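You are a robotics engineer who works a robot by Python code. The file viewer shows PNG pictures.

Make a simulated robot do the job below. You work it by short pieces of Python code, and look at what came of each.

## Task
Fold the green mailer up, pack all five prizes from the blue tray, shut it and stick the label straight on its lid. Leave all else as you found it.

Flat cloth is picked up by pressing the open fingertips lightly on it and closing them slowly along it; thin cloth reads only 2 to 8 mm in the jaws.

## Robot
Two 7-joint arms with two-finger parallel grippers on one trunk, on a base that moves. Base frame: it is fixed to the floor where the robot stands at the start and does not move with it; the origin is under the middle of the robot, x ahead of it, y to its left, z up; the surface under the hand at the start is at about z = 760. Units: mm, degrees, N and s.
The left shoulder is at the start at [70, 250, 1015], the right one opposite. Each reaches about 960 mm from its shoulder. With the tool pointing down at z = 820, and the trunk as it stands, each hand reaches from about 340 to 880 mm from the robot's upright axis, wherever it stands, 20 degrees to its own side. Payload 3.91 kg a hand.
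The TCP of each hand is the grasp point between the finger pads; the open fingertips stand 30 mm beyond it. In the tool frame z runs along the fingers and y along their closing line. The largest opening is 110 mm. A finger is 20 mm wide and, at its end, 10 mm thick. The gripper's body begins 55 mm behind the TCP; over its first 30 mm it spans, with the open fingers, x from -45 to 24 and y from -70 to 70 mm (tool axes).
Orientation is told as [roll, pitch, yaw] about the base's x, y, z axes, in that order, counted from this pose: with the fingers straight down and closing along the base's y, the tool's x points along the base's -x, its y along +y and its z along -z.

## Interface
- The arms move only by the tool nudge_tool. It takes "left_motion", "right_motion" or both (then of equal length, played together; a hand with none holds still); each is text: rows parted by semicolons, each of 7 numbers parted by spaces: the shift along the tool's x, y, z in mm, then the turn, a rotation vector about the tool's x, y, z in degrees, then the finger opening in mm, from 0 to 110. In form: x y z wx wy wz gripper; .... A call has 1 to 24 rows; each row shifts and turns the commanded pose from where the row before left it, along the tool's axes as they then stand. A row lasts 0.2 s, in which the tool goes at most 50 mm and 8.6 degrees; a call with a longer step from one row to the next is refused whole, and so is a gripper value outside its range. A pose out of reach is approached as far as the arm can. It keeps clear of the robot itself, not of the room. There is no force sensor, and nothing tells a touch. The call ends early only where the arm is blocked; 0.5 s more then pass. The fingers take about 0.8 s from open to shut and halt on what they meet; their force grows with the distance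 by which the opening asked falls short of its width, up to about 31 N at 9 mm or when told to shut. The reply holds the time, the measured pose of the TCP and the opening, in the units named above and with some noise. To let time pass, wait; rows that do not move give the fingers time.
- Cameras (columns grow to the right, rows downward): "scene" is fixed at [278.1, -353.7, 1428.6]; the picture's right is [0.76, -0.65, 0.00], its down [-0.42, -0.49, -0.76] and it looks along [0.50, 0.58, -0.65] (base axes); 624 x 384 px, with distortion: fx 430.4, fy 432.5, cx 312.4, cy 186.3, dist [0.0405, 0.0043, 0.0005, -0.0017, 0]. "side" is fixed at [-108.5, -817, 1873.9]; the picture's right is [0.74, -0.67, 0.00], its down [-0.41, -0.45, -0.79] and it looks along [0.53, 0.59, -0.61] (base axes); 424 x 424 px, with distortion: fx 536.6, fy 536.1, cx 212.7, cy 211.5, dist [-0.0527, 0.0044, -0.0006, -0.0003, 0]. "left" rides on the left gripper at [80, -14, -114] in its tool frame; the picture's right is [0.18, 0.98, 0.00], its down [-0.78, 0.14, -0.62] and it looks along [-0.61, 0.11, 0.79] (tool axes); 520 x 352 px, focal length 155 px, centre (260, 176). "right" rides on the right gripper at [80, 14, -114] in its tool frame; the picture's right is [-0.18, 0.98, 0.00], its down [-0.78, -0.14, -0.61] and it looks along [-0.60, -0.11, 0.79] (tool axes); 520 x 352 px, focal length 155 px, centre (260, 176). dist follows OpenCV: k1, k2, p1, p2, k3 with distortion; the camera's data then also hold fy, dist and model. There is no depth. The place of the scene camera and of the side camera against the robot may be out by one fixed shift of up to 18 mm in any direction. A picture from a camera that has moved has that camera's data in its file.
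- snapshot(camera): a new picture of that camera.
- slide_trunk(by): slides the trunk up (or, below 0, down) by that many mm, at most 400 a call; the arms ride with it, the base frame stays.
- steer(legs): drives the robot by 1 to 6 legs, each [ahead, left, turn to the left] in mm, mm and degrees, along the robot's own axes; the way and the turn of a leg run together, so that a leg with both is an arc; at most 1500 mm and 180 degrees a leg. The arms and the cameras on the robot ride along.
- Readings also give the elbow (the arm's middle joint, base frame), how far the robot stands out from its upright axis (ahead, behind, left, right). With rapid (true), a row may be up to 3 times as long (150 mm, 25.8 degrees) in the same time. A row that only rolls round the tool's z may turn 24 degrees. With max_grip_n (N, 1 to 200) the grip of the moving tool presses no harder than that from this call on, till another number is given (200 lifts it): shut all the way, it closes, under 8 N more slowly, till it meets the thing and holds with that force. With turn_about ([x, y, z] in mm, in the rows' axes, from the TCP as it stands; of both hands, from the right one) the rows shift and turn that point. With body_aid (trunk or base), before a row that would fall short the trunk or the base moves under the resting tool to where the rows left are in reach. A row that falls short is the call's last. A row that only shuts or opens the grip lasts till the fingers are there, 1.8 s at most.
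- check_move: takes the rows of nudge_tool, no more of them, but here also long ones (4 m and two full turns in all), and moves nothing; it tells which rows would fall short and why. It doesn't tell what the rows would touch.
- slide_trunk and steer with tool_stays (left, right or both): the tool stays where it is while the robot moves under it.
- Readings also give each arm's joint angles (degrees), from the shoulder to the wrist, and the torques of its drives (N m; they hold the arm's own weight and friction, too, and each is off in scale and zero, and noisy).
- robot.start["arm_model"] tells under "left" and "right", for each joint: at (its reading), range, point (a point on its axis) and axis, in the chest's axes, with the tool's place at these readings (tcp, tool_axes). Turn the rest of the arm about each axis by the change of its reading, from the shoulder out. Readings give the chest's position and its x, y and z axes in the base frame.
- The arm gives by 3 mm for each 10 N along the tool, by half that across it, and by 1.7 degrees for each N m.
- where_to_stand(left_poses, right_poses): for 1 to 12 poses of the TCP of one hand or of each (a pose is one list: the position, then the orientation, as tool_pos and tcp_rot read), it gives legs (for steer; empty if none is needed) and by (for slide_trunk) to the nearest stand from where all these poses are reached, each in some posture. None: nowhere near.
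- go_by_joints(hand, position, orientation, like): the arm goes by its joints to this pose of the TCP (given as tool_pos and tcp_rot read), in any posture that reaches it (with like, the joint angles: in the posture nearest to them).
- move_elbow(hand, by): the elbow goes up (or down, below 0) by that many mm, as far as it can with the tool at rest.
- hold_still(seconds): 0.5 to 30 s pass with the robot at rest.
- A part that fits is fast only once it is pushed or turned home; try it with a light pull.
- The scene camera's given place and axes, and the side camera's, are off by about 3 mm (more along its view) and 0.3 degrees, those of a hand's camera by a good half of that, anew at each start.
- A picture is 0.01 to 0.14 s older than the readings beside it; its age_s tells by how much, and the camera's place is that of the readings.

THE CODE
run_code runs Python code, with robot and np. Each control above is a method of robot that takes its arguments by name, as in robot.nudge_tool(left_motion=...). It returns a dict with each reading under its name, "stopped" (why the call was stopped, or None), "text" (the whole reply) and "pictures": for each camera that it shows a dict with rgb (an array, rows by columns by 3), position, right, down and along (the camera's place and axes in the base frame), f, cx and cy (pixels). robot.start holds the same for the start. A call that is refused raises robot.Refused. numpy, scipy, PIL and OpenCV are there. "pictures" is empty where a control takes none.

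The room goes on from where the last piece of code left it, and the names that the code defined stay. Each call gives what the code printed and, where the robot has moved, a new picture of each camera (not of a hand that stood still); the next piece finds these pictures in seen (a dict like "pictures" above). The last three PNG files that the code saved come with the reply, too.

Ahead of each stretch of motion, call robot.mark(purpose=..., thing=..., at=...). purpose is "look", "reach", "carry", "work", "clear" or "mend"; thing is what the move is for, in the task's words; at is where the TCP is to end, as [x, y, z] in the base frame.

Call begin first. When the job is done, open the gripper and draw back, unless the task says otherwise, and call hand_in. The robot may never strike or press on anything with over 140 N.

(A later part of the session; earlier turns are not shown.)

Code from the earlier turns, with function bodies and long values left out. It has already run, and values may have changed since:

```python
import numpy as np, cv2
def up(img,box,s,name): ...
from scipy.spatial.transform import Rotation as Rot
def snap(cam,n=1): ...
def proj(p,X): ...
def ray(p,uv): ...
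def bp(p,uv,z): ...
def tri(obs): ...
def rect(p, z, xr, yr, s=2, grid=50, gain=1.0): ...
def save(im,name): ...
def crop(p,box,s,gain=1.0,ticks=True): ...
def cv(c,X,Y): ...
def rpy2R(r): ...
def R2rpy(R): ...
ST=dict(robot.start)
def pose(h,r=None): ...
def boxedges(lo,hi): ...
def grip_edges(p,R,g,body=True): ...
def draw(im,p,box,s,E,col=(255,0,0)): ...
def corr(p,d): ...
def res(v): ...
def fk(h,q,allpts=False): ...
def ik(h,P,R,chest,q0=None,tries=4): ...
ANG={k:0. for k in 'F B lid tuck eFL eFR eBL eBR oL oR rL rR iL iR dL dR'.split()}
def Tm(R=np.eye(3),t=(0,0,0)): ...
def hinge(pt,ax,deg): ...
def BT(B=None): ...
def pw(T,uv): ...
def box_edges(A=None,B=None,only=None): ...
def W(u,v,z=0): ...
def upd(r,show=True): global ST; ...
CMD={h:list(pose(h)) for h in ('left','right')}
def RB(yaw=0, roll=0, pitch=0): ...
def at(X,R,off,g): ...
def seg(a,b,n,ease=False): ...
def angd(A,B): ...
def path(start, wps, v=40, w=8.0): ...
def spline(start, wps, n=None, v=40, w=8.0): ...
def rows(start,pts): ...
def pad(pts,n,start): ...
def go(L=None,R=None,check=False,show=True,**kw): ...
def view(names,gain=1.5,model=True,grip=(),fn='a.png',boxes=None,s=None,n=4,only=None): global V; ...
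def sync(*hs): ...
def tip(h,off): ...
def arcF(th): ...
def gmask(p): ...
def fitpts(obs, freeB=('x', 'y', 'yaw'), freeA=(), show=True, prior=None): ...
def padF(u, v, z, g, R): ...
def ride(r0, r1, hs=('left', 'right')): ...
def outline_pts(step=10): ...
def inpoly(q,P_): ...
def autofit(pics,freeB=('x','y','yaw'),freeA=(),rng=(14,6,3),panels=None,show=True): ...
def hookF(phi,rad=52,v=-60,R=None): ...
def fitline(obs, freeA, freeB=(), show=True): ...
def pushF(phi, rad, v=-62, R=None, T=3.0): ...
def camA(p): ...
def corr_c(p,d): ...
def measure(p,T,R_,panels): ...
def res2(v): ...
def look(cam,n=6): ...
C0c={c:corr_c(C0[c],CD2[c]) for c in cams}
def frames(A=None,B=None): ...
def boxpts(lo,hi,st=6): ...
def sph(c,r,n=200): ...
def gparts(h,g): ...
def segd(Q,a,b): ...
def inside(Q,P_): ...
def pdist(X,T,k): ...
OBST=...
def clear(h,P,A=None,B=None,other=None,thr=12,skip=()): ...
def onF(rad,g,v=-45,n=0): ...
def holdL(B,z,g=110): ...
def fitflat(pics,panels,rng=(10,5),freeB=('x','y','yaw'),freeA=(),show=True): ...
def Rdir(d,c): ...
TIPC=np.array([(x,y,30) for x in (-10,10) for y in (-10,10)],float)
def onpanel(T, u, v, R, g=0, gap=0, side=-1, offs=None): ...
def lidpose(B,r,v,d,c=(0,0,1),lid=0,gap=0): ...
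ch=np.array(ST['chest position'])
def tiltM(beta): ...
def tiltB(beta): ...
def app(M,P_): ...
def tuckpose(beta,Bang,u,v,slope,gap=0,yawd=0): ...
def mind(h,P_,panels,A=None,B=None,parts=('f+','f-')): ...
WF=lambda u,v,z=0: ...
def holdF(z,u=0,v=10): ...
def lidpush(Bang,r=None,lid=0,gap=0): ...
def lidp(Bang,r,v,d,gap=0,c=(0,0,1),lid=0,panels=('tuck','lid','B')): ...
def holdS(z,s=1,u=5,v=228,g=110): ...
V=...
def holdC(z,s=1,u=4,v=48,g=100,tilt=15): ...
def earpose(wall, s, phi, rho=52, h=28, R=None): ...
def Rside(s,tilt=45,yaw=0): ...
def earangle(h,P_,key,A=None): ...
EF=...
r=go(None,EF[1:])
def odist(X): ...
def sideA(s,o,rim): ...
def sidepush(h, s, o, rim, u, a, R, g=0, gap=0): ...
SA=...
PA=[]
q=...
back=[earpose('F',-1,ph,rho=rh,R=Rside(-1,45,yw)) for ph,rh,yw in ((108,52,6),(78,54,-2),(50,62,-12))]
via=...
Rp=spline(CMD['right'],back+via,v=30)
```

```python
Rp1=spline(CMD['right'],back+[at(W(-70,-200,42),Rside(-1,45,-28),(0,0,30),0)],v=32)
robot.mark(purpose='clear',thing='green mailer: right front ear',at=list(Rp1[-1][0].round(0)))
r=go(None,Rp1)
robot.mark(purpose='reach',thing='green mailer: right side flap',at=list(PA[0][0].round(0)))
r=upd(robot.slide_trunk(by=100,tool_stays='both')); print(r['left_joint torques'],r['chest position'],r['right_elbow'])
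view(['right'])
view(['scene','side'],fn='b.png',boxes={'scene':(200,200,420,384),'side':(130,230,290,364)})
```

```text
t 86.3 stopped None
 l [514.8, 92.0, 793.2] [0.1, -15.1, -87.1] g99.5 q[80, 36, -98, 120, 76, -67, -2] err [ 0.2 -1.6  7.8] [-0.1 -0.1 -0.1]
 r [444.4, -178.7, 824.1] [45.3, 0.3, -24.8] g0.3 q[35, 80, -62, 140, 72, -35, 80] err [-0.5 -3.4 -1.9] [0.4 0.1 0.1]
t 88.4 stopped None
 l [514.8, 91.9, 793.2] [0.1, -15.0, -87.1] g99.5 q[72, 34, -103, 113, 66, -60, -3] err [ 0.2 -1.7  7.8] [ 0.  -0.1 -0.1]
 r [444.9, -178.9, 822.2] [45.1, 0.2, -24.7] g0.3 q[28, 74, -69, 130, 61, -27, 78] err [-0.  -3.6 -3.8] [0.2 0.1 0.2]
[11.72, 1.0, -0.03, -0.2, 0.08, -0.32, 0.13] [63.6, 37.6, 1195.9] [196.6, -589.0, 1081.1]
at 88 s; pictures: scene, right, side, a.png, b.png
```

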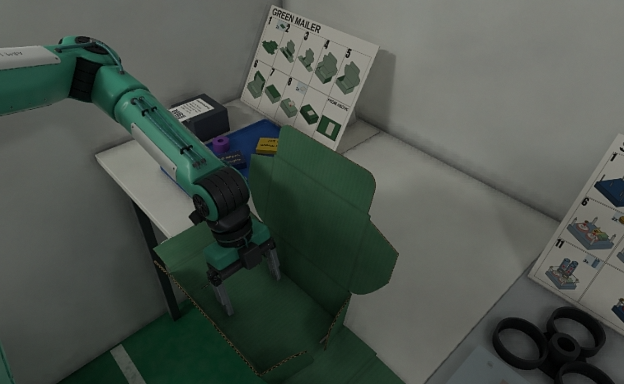

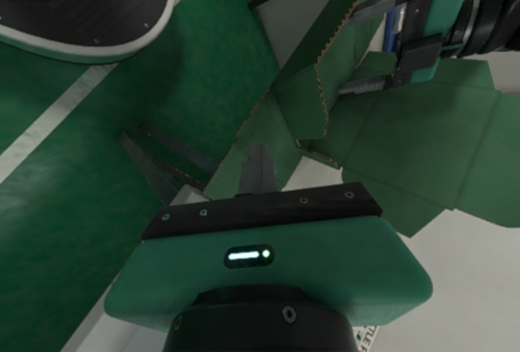

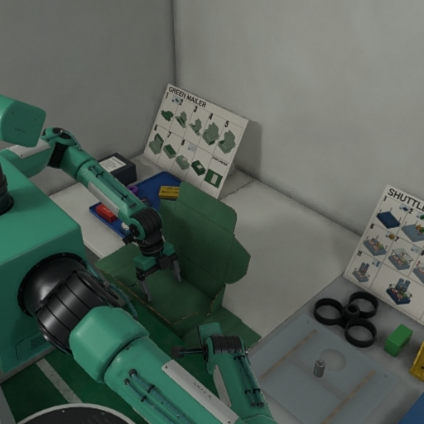

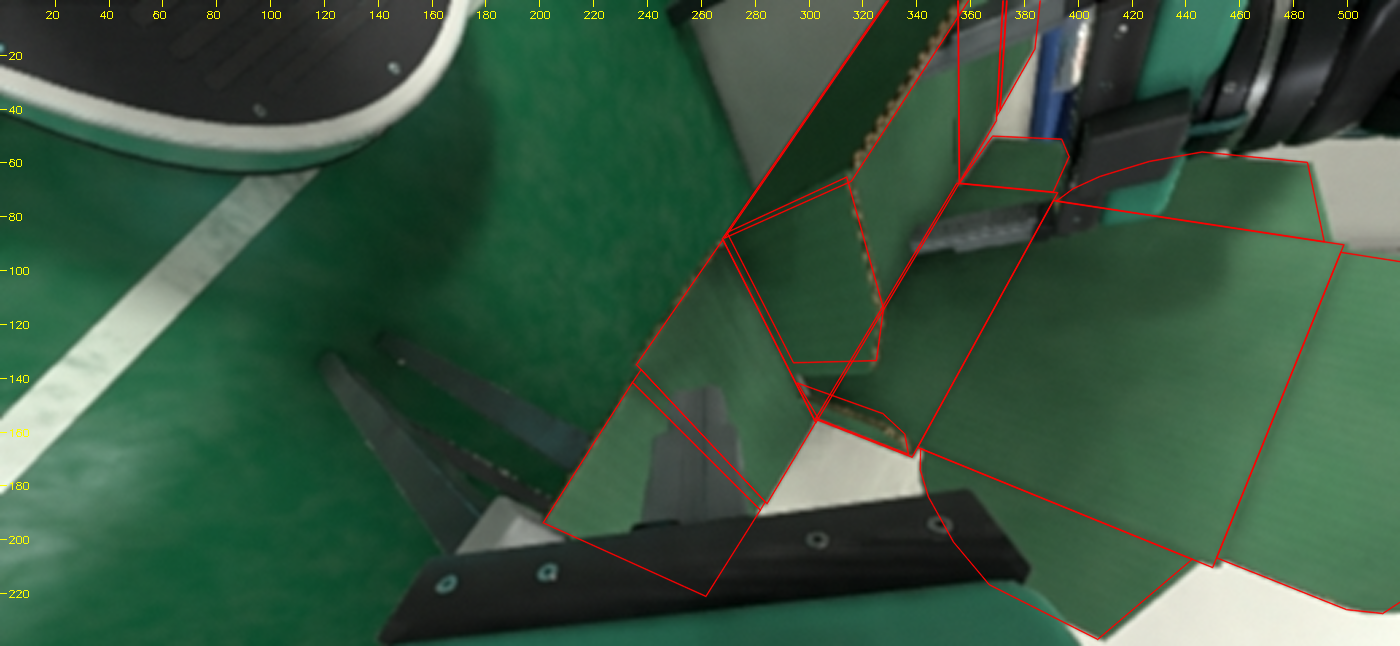

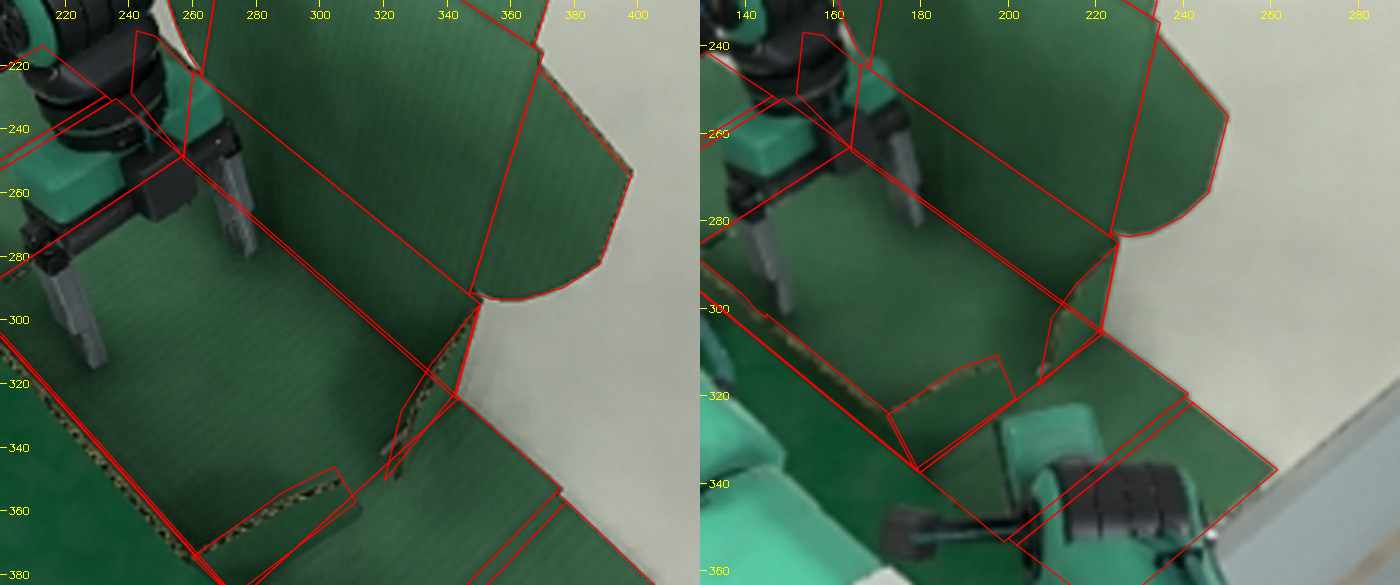

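```python
ANG['eFR']=73; ANG['eBR']=75; ch=np.array(ST['chest position'])
CMD['right'][0]=CMD['right'][0]+np.array([0,-1.5,-1.5])
via=[at(W(-104,-232,24),Rside(-1,45,-54),(0,0,30),0),at(W(-103,-240,-14),Rside(-1,45,-70),(0,0,30),0),[PA[0][0]+[-14,-3,-4],PA[0][1],0]]
Rp=spline(CMD['right'],via,v=30)
print([(i,clear('right',P_,thr=10)) for i,P_ in enumerate(Rp)])
r0=go(None,Rp+PA,check=True)
if 'every row' in r0['text']:
    r=go(None,Rp); print(r['right_elbow'])
    view(['right'],grip=('right',))
```

```text
[(0, ''), (1, ''), (2, ''), (3, ''), (4, ''), (5, ''), (6, '')]
16 rows: every row is in reach
t 90.2 stopped None
 l [514.8, 92.0, 793.2] [0.1, -15.0, -87.1] g99.5 q[71, 34, -104, 113, 66, -60, -3] err [ 0.2 -1.6  7.8] [ 0.  -0.1 -0.1]
 r [428.5, -201.4, 725.7] [45.3, 0.2, -67.0] g0.3 q[-7, 60, -50, 127, -11, -41, 149] err [-1.6 -2.  -1.2] [ 0.3 -0.2 -0.1]
[117.9, -550.7, 978.8]
at 90 s; pictures: scene, right, side, a.png
```

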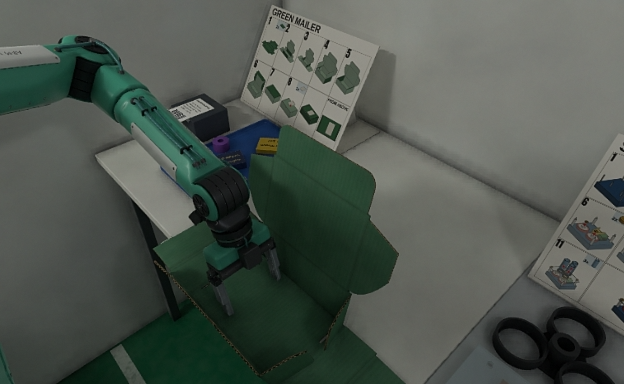

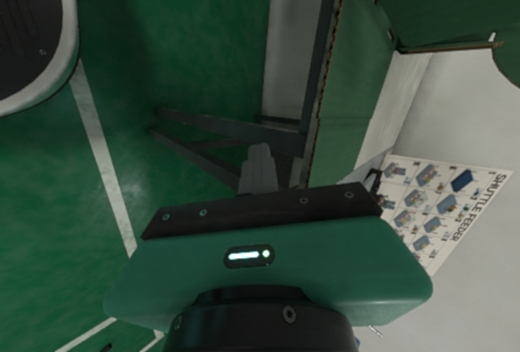

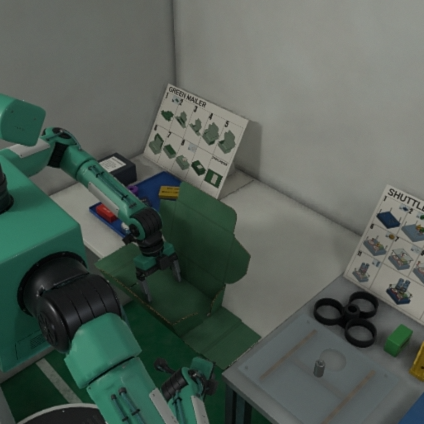

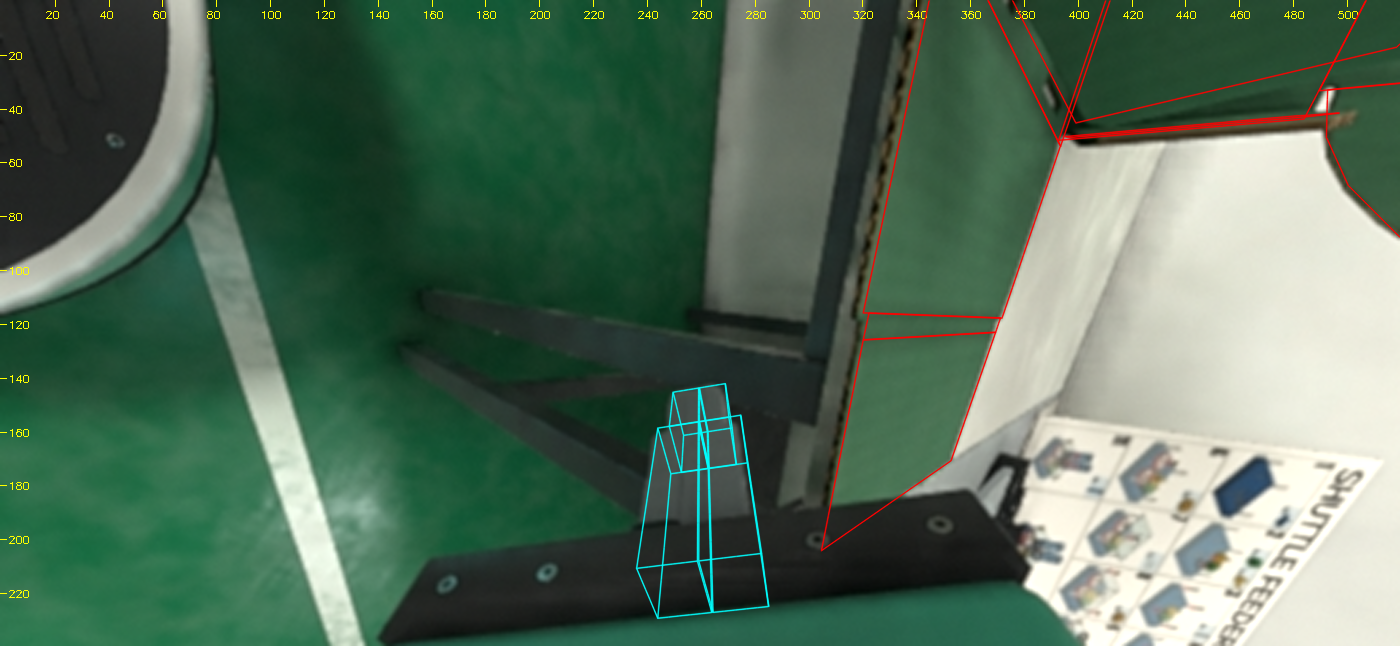

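```python
CMD['right'][0]=CMD['right'][0]+np.array([-1,-1.5,-0.8])
Rp=spline(CMD['right'],PA[:5],v=26,w=7.5)
robot.mark(purpose='work',thing='green mailer: fold right side wall up',at=list(PA[4][0].round(0)))
r=go(None,Rp)
ANG.update(sideA(-1,42,5))
view(['right'],grip=('right',))
view(['scene','side'],fn='b.png',boxes={'scene':(200,200,420,384),'side':(130,230,290,364)})
```

```text
t 93.9 stopped None
 l [514.8, 91.9, 793.2] [0.1, -14.9, -87.1] g99.5 q[71, 34, -104, 113, 66, -60, -3] err [ 0.2 -1.7  7.8] [ 0.1 -0.1 -0.1]
 r [467.0, -205.0, 857.0] [58.1, -0.1, -25.1] g0.3 q[96, 75, -143, 127, 36, 6, 110] err [ 0.5 -0.8 -0.5] [ 0.  -0.1 -0.2]
at 94 s; pictures: scene, right, side, a.png, b.png
```

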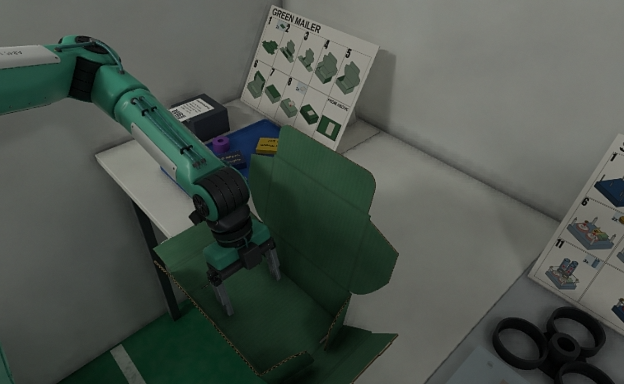

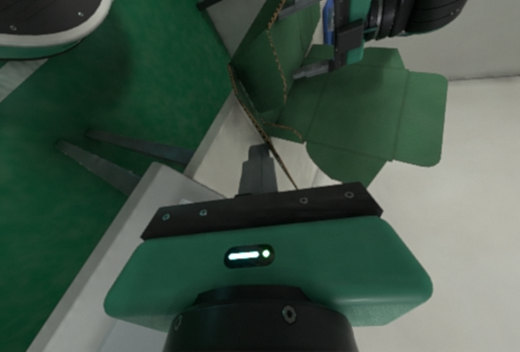

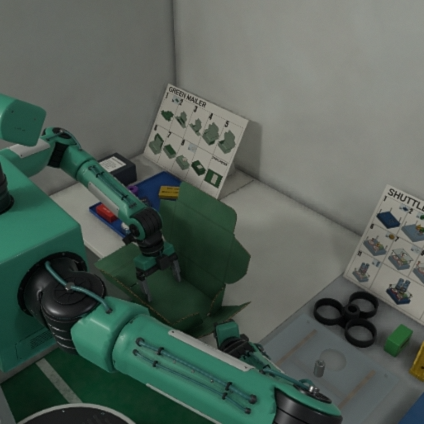

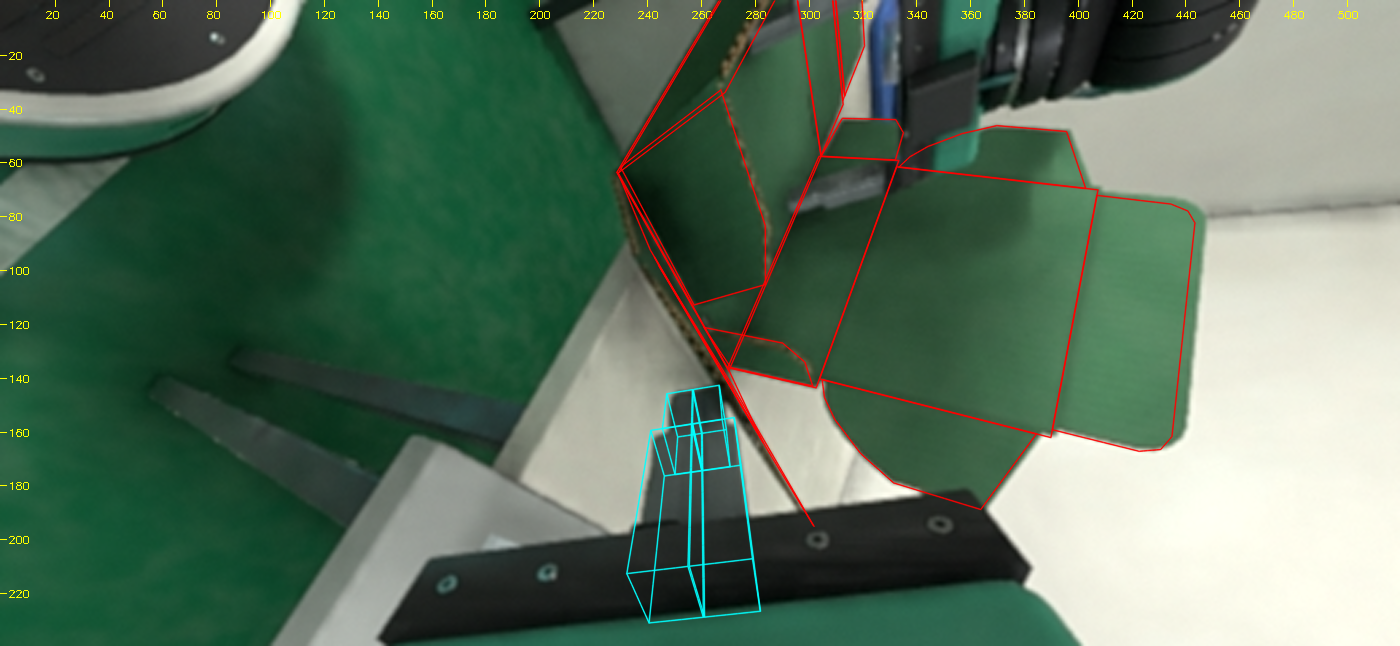

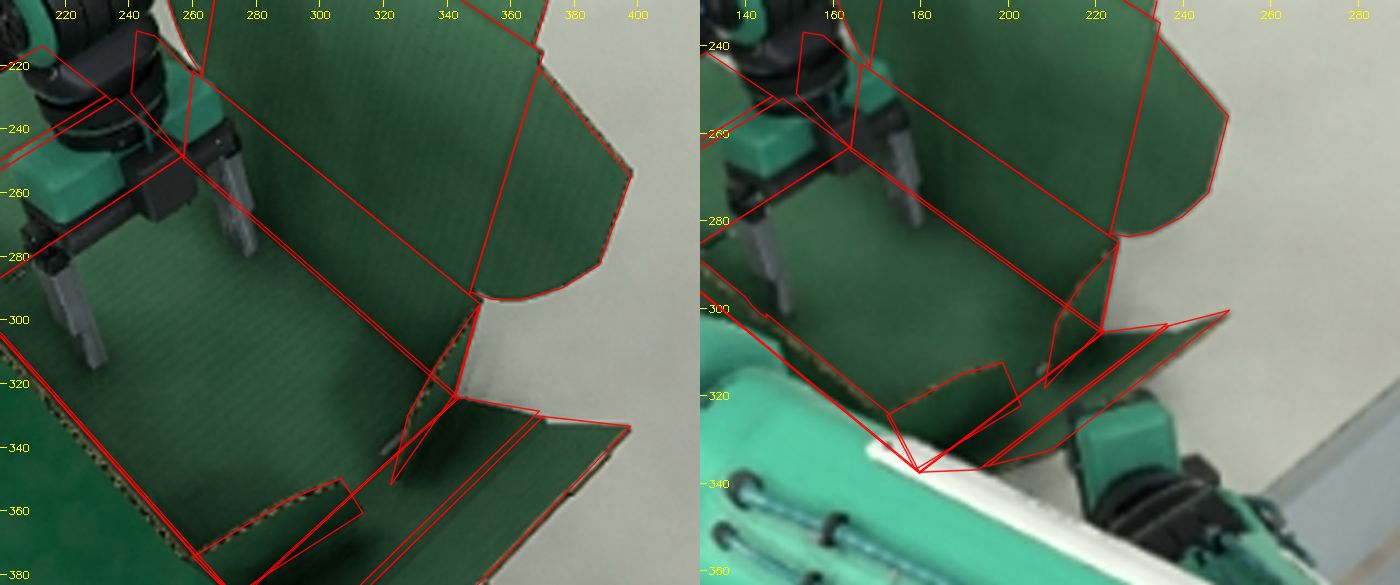

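```python
def straddle(s,o,rim,u,zl,a=52,yaw=0,wl=2.0,extra=0):
    n='L' if s>0 else 'R'; A=sideA(s,o,rim); T=frames(A)['i'+n]
    Pu=pw(T,(u,s*(202.5+a),-3)); Pl=W(u,s*(123+wl),zl); dv=Pu-Pl; g=np.linalg.norm(dv)
    t=np.degrees(np.arcsin(dv[2]/g)); R=Rside(s,t,yaw)
    return at((Pu+Pl)/2,R,(0,0,30),g-extra),A,t
SB=[(56,6,-40,52,58,-14,4),(70,6,-32,52,55,-5,14),(82,7,-26,52,52,0,28),(92,10,-22,52,50,0,44),(93,26,-18,52,46,0,58),(93,44,-15,52,42,0,68)]
q=ST['right_joint angles']; PB=[]
for o,rim,u,a,t,yw,g in SB:
    P_,A=sidepush('right',-1,o,rim,u,a,Rside(-1,t,yw),g=g); PB.append(P_); q,e,m=ik('right',P_[0],P_[1],ch,q0=q,tries=1)
    A.update(eFR=90,eBR=90); print(o,rim,P_[0].round(0),q.round(0),round(e,1),clear('right',P_,A,other=holdC(0),thr=14))
for rim,zl in ((60,56),(75,48),(90,41),(110,33),(135,26),(155,22),(170,20),(180,19)):
    P_,A,t=straddle(-1,90,rim,-12,zl); A.update(eFR=90,eBR=90,F=85,B=85); print(rim,round(t),round(P_[2]),P_[0].round(0),clear('right',P_,A,other=holdC(0),thr=10))
Rp=spline(CMD['right'],PB,v=26,w=7); go(None,Rp,check=True)
```

```text
56 6 [ 478. -182.  880.] [ 103.   69. -144.  123.   -9.   17.  156.] 0.0 f+-iR -0, f--iR 12
70 6 [ 489. -154.  892.] [ 108.   59. -147.  121.  -10.   21.  159.] 1.3 f+-iR 0
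82 7 [ 496. -128.  895.] [ 110.   52. -147.  120.   -9.   21.  160.] 5.5 f+-iR 0
92 10 [ 499. -106.  891.] [ 110.   46. -147.  120.   -3.   17.  158.] 14.5 f+-iR -0
93 26 [503. -93. 884.] [ 112.   40. -147.  120.    1.   13.  157.] 34.4 f+-iR 0
93 44 [505. -82. 873.] [ 113.   34. -147.  120.    8.   10.  153.] 54.8 f+-iR -0, f--eFR 11, f--oR 13
60 44 69 [508. -74. 864.] f+-iR -0, f--eFR 2, f--oR 0
75 38 71 [507. -68. 856.] f+-iR -0, f--eFR 2, f--oR 0
90 32 69 [507. -64. 848.] f+-iR -0, f--eFR 2, f--oR 0
110 24 63 [507. -62. 836.] f+-iR 0, f--eFR 2, f--eBR 10, f--oR 1
135 14 48 [507. -62. 824.] f+-iR -0, f--eFR 2, f--eBR 9, f--oR 1
155 7 32 [507. -66. 817.] f+-iR -0, f--eFR 2, f--eBR 9, f--oR 1, f--rR 7
170 2 19 [507. -69. 813.] f+-rR 8, f+-iR 0, f--eFR 2, f--eBR 9, f--oR 0, f--rR 3, f--iR 9
180 0 11 [507. -73. 812.] f+-eFR 5, f+-eBR 10, f+-oR 7, f+-rR 1, f+-iR -0, f--eFR 2, f--eBR 9, f--oR 0, f--rR 1, f--iR 8
7 rows: right hand would fall short: row 7 (row 7: joint 3, 7 at its end (1 is at the shoulder); short by 11.0 mm and 4.0 degrees; another posture of the arm reaches the last pose; with body_aid the robot looks for a place from which the rows are in reach)
at 94 s; pictures: scene, side
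```

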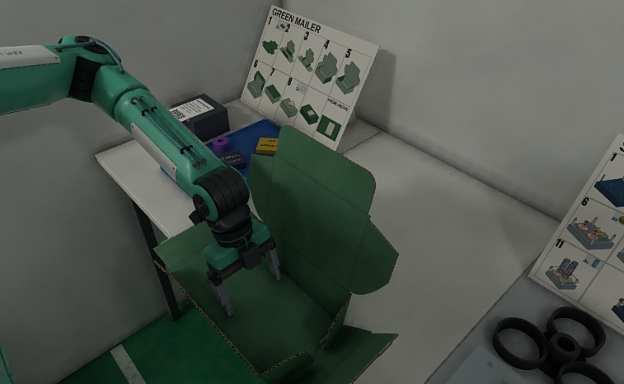

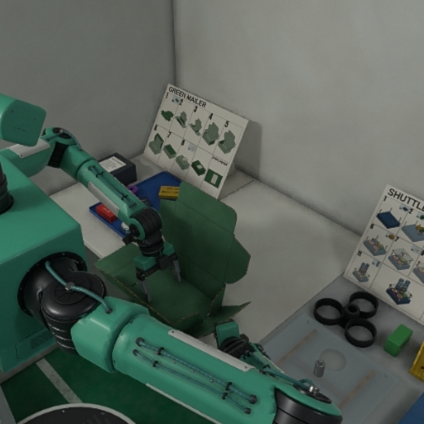

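```python
def selfmotion(h,q,step,n,sign):
    q=np.array(q,float); P,R=fk(h,q); out=[]; prev=None
    for i in range(n):
        for it in range(3):
            p,Rt,pts,ax=fk(h,q,True); J=np.vstack([np.cross(ax,p-pts).T/200,ax.T])
            e=np.r_[(P-p)/200,Rot.from_matrix(R@Rt.T).as_rotvec()]; q=q+np.degrees(np.linalg.pinv(J)@e)
        nv=np.linalg.svd(J)[2][-1]
        if prev is None:
            dz=(fk(h,q+nv*.1,True)[2][3]-pts[3])[2]; nv=nv*np.sign(dz)*sign
        elif nv@prev<0: nv=-nv
        prev=nv; out.append((q.copy(),pts[3]+ch)); q=q+nv*step
    return out
print(ST['right_elbow'],ST['right_joint angles'])
for qq,el in selfmotion('right',ST['right_joint angles'],3,75,-1)[::5]: print(qq.round(0),el.round(0))
print('---')
for qq,el in selfmotion('right',ST['right_joint angles'],3,40,1)[::5]: print(qq.round(0),el.round(0))
```

```text
[248.5, -593.2, 1186.8] [95.5, 74.8, -143.0, 126.6, 36.1, 5.9, 110.0]
[  96.   75. -143.  127.   36.    6.  110.] [ 247. -595. 1188.]
[  93.   76. -140.  127.   26.    5.  120.] [ 242. -597. 1183.]
[  90.   76. -137.  127.   15.    5.  130.] [ 238. -598. 1179.]
[  88.   77. -134.  127.    5.    5.  140.] [ 234. -599. 1175.]
[  85.   77. -131.  127.   -6.    5.  150.] [ 230. -600. 1171.]
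[  82.   78. -128.  127.  -16.    5.  160.] [ 226. -600. 1167.]
[  79.   78. -124.  127.  -26.    5.  170.] [ 222. -601. 1163.]
[  75.   79. -119.  127.  -36.    6.  179.] [ 218. -602. 1158.]
[  69.   79. -113.  127.  -45.    7.  188.] [ 212. -602. 1152.]
[  62.   80. -105.  127.  -53.    8.  195.] [ 206. -603. 1146.]
[ 54.  80. -96. 127. -59.   9. 201.] [ 200. -603. 1139.]
[ 45.  80. -87. 127. -64.  10. 206.] [ 193. -603. 1131.]
[ 36.  80. -76. 127. -69.  12. 209.] [ 186. -603. 1123.]
[ 26.  79. -66. 127. -72.  14. 212.] [ 178. -602. 1113.]
[ 17.  78. -55. 127. -75.  16. 215.] [ 169. -601. 1103.]
---
[  96.   75. -143.  127.   36.    6.  110.] [ 247. -595. 1188.]
[  98.   74. -147.  127.   46.    7.  100.] [ 254. -593. 1194.]
[ 102.   72. -151.  127.   57.    8.   91.] [ 263. -590. 1202.]
[ 106.   70. -156.  127.   66.   11.   82.] [ 276. -585. 1214.]
[ 110.   65. -163.  127.   75.   16.   75.] [ 298. -574. 1232.]
[ 113.   59. -170.  127.   82.   23.   71.] [ 330. -553. 1257.]
[ 115.   51. -176.  127.   87.   32.   69.] [ 369. -521. 1282.]
[ 115.   42. -182.  127.   92.   41.   69.] [ 408. -478. 1302.]
at 94 s; pictures: none, as the robot has not moved
```

```python
PC_=[straddle(-1,90,rim,-12,zl)[0] for rim,zl in ((60,56),(75,48),(90,41),(110,33),(135,26),(155,22),(170,20),(180,19))]
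def tryvar(ts,yws):
    SB=[(o,rim,u,52,t,yw,g) for (o,rim,u,g),t,yw in zip([(50,8,-44,2),(60,8,-38,8),(71,8,-32,16),(82,8,-26,28),(92,10,-22,44),(93,26,-18,58),(93,44,-15,68)],ts,yws)]
    PB=[sidepush('right',-1,o,rim,u,a,Rside(-1,t,yw),g=g)[0] for o,rim,u,a,t,yw,g in SB]
    print(ts,yws,robot.check_move(right_motion=rows(CMD['right'],PB+PC_))['text'])
    q=np.array(ST['right_joint angles'],float); Q=[CMD['right']]+PB
    for a,b in zip(Q,Q[1:]):
        for P_ in seg(a,b,12):
            for it in range(2):
                p,Rt,pts,ax=fk('right',q,True); J=np.vstack([np.cross(ax,p-pts).T/200,ax.T]); e=np.r_[(P_[0]-ch-p)/200,Rot.from_matrix(P_[1]@Rt.T).as_rotvec()]
                q=q+np.degrees(J.T@np.linalg.solve(J@J.T+1e-4*np.eye(6),e))
        print('   ',q.round(0))
    return PB
PB1=tryvar((50,45,43,43,43,43,43),(-24,-18,-10,-4,0,0,0))
PB2=tryvar((50,45,43,43,43,43,43),(-28,-26,-20,-12,-5,0,0))
PB3=tryvar((52,47,45,44,44,44,44),(-20,-12,-5,0,0,0,0))
```

```text
(50, 45, 43, 43, 43, 43, 43) (-24, -18, -10, -4, 0, 0, 0) right hand would fall short: row 1, 2, 3, 4, 5, 6, 7, 9, 10, 11, 12, 13, 14, 15 (row 1: joint 3 at its end (1 is at the shoulder); short by 16.0 mm and 5.0 degrees; another posture of the arm reaches the last pose; with body_aid the robot looks for a place from which the rows are in reach)
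    [ 114.   64. -159.  130.   37.    2.  118.]
    [ 121.   53. -163.  129.   39.    4.  121.]
    [ 123.   42. -165.  127.   39.   10.  123.]
    [ 123.   35. -164.  124.   38.   14.  124.]
    [ 121.   31. -162.  122.   38.   16.  125.]
    [ 118.   30. -160.  121.   39.   15.  125.]
    [ 115.   30. -157.  120.   39.   13.  124.]
(50, 45, 43, 43, 43, 43, 43) (-28, -26, -20, -12, -5, 0, 0) right hand would fall short: row 1 (row 1: joint 3 at its end (1 is at the shoulder); short by 14.0 mm and 5.0 degrees; another posture of the arm reaches the last pose; with body_aid the robot looks for a place from which the rows are in reach)
    [ 109.   69. -152.  131.   39.   -4.  116.]
    [ 115.   62. -154.  133.   43.   -8.  118.]
    [ 119.   52. -157.  131.   46.   -4.  119.]
    [ 121.   42. -160.  128.   46.    5.  119.]
    [ 120.   34. -161.  124.   45.   11.  120.]
    [ 118.   29. -161.  121.   44.   16.  120.]
    [ 115.   28. -158.  120.   44.   14.  120.]
(52, 47, 45, 44, 44, 44, 44) (-20, -12, -5, 0, 0, 0, 0) right hand would fall short: row 1, 2, 3, 4, 5, 6, 9, 10, 11, 12, 13, 14, 15 (row 1: joint 3, 7 at its end (1 is at the shoulder); short by 7.0 mm and 3.0 degrees; another posture of the arm reaches the last pose; with body_aid the robot looks for a place from which the rows are in reach)
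    [ 116.   62. -162.  127.   34.    8.  119.]
    [ 121.   49. -166.  126.   34.   12.  123.]
    [ 123.   40. -166.  124.   34.   16.  126.]
    [ 122.   34. -165.  122.   33.   19.  127.]
    [ 120.   33. -161.  122.   35.   16.  127.]
    [ 117.   32. -159.  121.   35.   15.  127.]
    [ 114.   31. -156.  119.   36.   13.  127.]
at 94 s; pictures: scene, side
```

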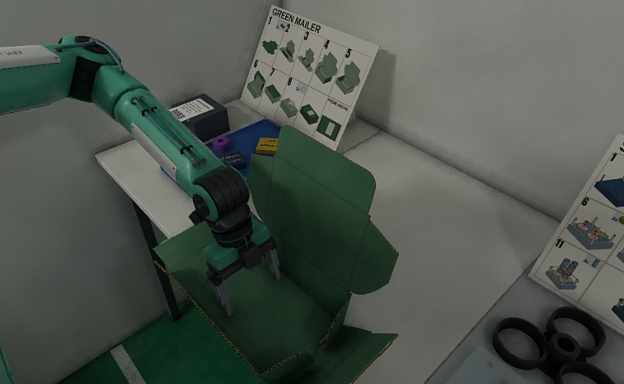

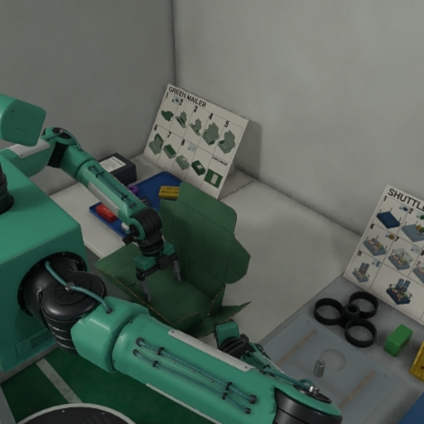

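```python
robot.mark(purpose='work',thing='green mailer: fold right side wall up',at=list(CMD['right'][0].round(0)))
r=upd(robot.move_elbow(hand='right',by=-22)); print(r['right_elbow'])
PB2=tryvar((50,45,43,43,43,43,43),(-28,-26,-20,-12,-5,0,0))
PB3=tryvar((50,45,43,43,43,43,43),(-32,-32,-26,-16,-6,0,0))
PB1=tryvar((50,45,43,43,43,43,43),(-24,-18,-10,-4,0,0,0))
```

```text
t 95.2 stopped None
 l [514.8, 91.9, 793.2] [0.1, -15.0, -87.1] g99.5 q[71, 34, -104, 113, 66, -60, -3] err [ 0.2 -1.7  7.8] [ 0.  -0.1 -0.1]
 r [467.0, -203.6, 857.8] [58.0, -0.3, -25.2] g0.3 q[84, 78, -130, 127, -9, 5, 153] err [0.5 0.6 0.3] [-0.1 -0.3 -0.3]
[231.3, -600.6, 1170.2]
(50, 45, 43, 43, 43, 43, 43) (-28, -26, -20, -12, -5, 0, 0) right hand would fall short: row 1, 2 (row 1: joint 3, 7 at its end (1 is at the shoulder); short by 11.0 mm and 4.0 degrees; another posture of the arm reaches the last pose; with body_aid the robot looks for a place from which the rows are in reach)
    [ 112.   67. -156.  131.   -7.   -3.  163.]
    [ 119.   57. -161.  133.   -2.   -6.  166.]
    [ 120.   50. -160.  131.   -1.   -2.  167.]
    [ 119.   45. -157.  128.   -2.    4.  166.]
    [ 117.   41. -154.  124.   -3.    8.  165.]
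    [ 114.   38. -152.  121.   -3.   12.  163.]
    [ 111.   36. -150.  120.   -3.   10.  163.]
(50, 45, 43, 43, 43, 43, 43) (-32, -32, -26, -16, -6, 0, 0) every row is in reach
    [ 110.   68. -154.  133.   -5.   -8.  161.]
    [ 117.   59. -158.  135.    2.  -12.  164.]
    [ 119.   52. -159.  134.    4.   -9.  165.]
    [ 119.   46. -157.  130.    3.   -1.  163.]
    [ 117.   41. -155.  125.    1.    7.  162.]
    [ 114.   37. -153.  121.   -0.   12.  160.]
    [ 111.   36. -151.  120.    0.   10.  160.]
(50, 45, 43, 43, 43, 43, 43) (-24, -18, -10, -4, 0, 0, 0) right hand would fall short: row 1, 2, 3, 4, 5, 6, 7, 9, 10, 11, 12, 13, 14, 15 (row 1: joint 3, 7 at its end (1 is at the shoulder); short by 11.0 mm and 4.0 degrees; another posture of the arm reaches the last pose; with body_aid the robot looks for a place from which the rows are in reach)
    [ 113.   65. -157.  130.   -9.    1.  163.]
    [ 120.   55. -161.  129.   -7.    3.  166.]
    [ 121.   48. -160.  127.   -7.    8.  167.]
    [ 119.   44. -156.  124.   -7.   12.  166.]
    [ 116.   40. -153.  122.   -7.   13.  166.]
    [ 113.   38. -151.  121.   -7.   12.  166.]
    [ 110.   37. -150.  120.   -6.   10.  166.]
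at 95 s; pictures: scene, side
```

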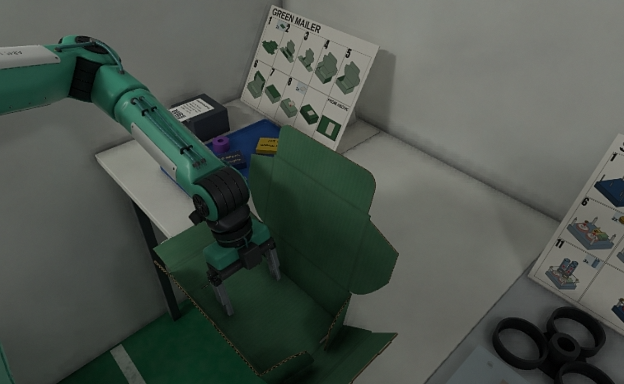

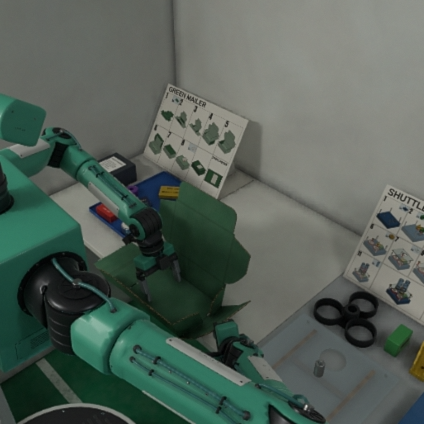

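```python
import inspect
A=dict(ANG,oR=38,rR=6,iR=6)
ANG.update(A)
view(['scene','side'],fn='a.png',grip=('right','left'))
view(['right','left'],fn='b.png',boxes={'right':(0,0,520,352),'left':(0,0,520,352)},model=False)
print(ST['text'])
```

```text
t: 95.2
left_tool_pos: [514.8, 91.9, 793.2]
left_tcp_rot: [0.1, -15.0, -87.1]
left_finger_gap: 99.5
left_joint angles: [71.3, 33.7, -103.5, 112.7, 66.3, -59.8, -3.1]
left_joint torques: [11.24, 0.65, 0.22, -0.14, 0.32, -0.34, 0.1]
left_elbow: [456.4, 492.8, 1079.3]
right_tool_pos: [467.0, -203.6, 857.8]
right_tcp_rot: [58.0, -0.3, -25.2]
right_finger_gap: 0.3
right_joint angles: [84.3, 77.5, -129.9, 126.7, -8.8, 4.6, 153.4]
right_joint torques: [9.7, 1.57, 6.07, 5.1, 0.17, 0.59, 0.05]
right_elbow: [231.3, -600.6, 1170.2]
trunk travel left (down, up): [-628.0, 312.0]
robot x, y, heading: [62.2, 35.4, -0.1]
stands out: [518.0, 290.0, 529.0, 718.0]
chest position: [63.8, 39.3, 1197.8]
chest axes: [[1.0, -0.0031, -0.0016], [0.0031, 1.0, 0.0011], [0.0016, -0.0011, 1.0]]
at 95 s; pictures: a.png, b.png
```

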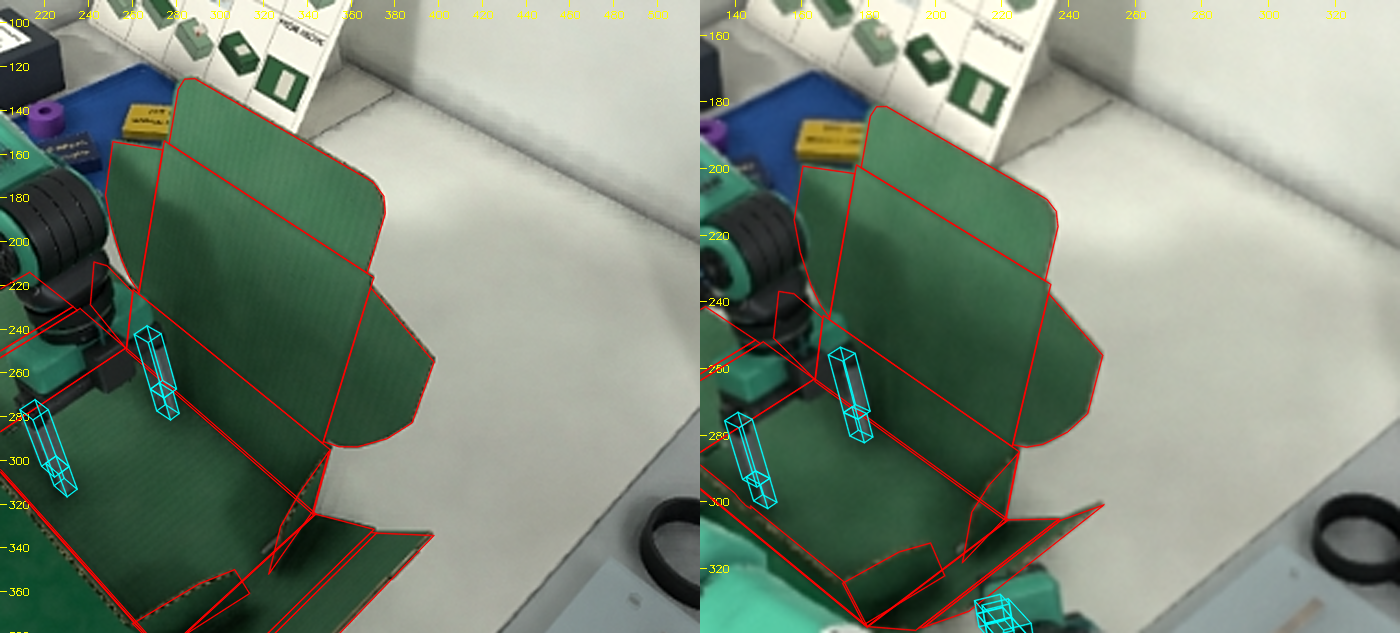

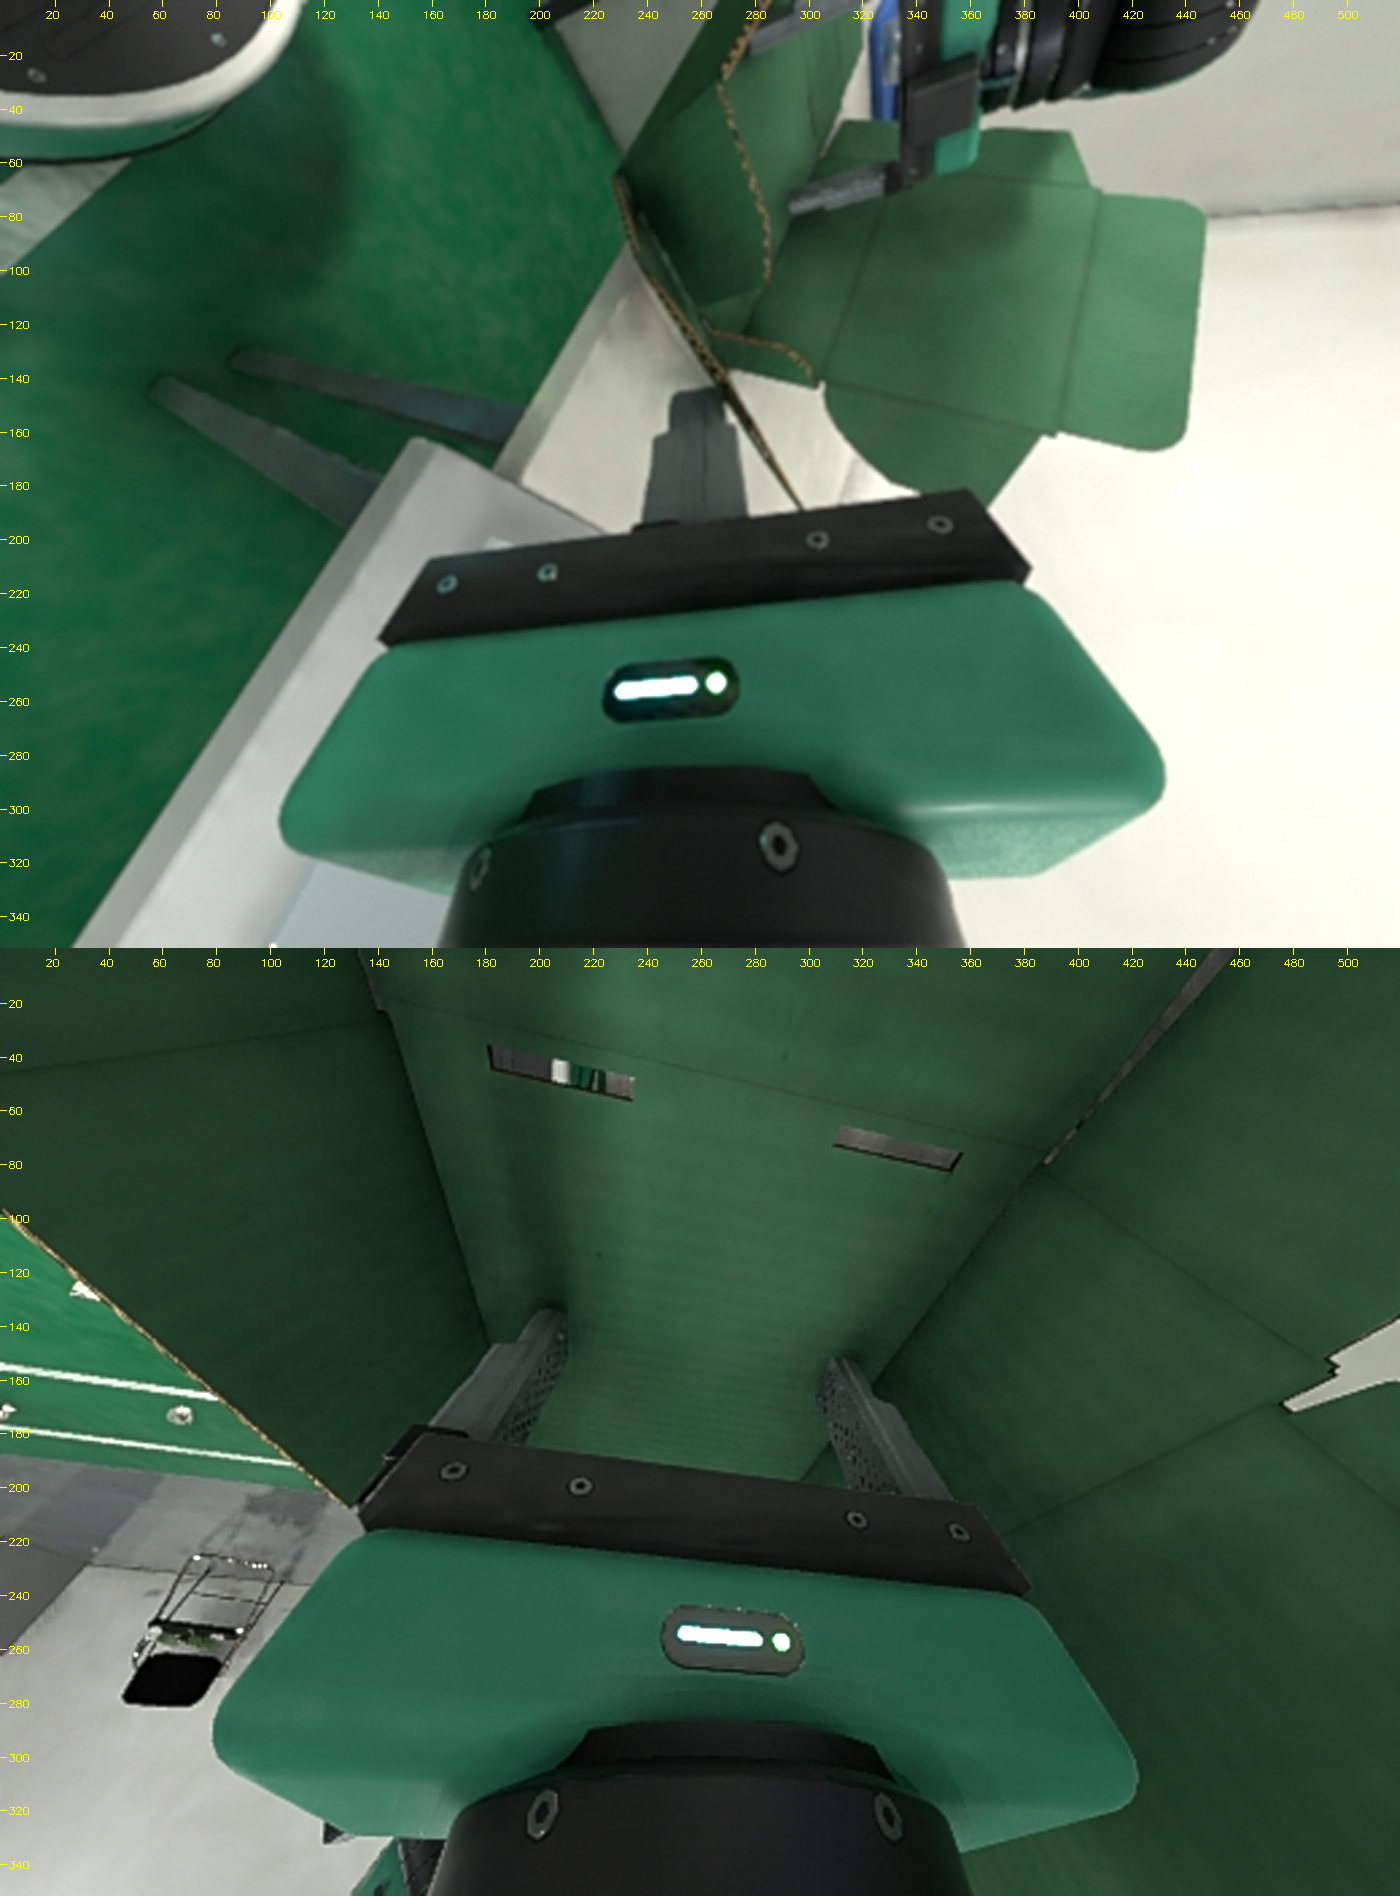

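```python
robot.mark(purpose='work',thing='green mailer: right side wall up',at=PB3[2][0].round().tolist())
r=go(R=PB3[:3])
print(ST['right_elbow'])
```

```text
Traceback (most recent call last):
  File "code68", line 2, in <module>
    r=go(R=PB3[:3])
  File "code15", line 54, in go
    r=robot.nudge_tool(**{h+'_motion':rows(CMD[h],p[i:i+m]) for h,p in PP.items()},**kw)
Refused: row 1 steps farther than a row can; nothing moved
at 95 s; pictures: scene, side
```

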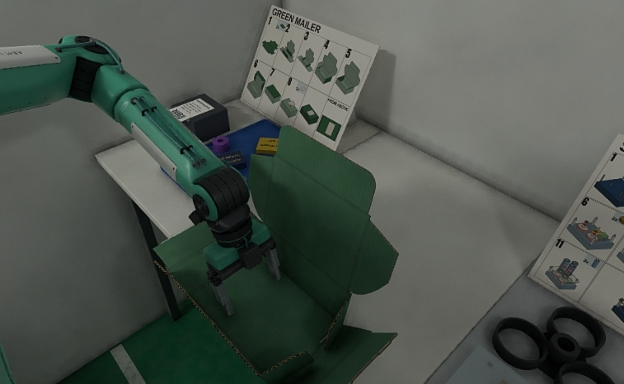

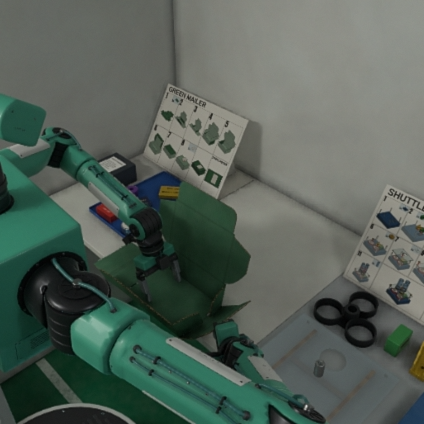

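```python
P=spline(CMD['right'],PB3[:3],v=22,w=6.5)
print(len(P))
r=go(R=P,check=True)
if 'every row' in r['text']:
    r=go(R=P); print(ST['right_elbow'])
```

```text
4
4 rows: every row is in reach
t 96.7 stopped None
 l [514.8, 91.9, 793.2] [0.1, -15.0, -87.1] g99.5 q[71, 34, -104, 113, 66, -60, -3] err [ 0.2 -1.7  7.8] [ 0.  -0.1 -0.1]
 r [479.9, -149.9, 899.0] [43.0, -0.1, -23.2] g16.0 q[107, 62, -143, 134, 50, -16, 113] err [ 1.5 -0.4  0.1] [-0.  -0.1 -0.3]
[320.7, -560.0, 1236.5]
at 97 s; pictures: scene, right, side
```

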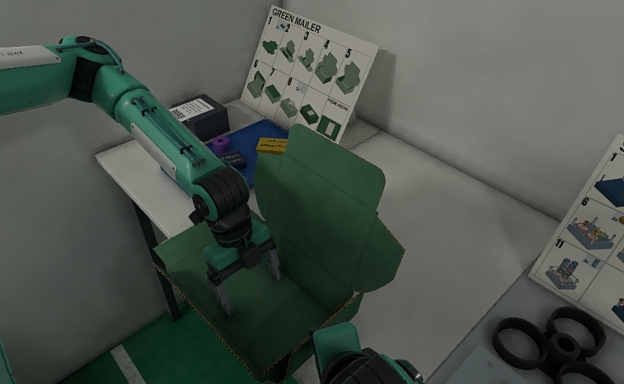

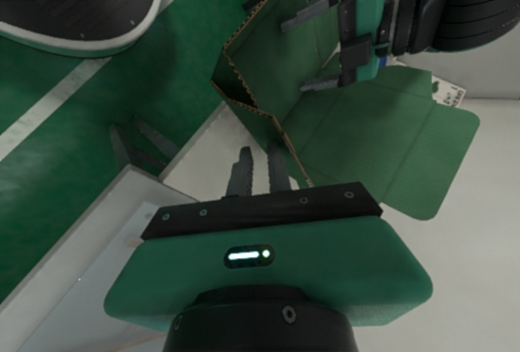

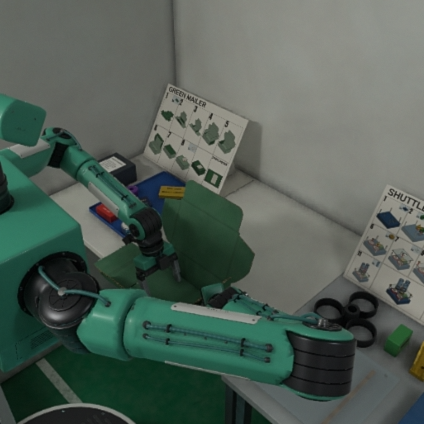

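```python
ANG.update(sideA(-1,62,18))
view(['scene','side'],fn='a.png',grip=('right','left'),boxes={'scene':(130,90,450,384),'side':(90,150,300,340)})
view(['right','left'],fn='b.png',boxes={'right':(130,0,490,240),'left':(0,0,520,240)},model=True)
```

```text
at 97 s; pictures: a.png, b.png
```

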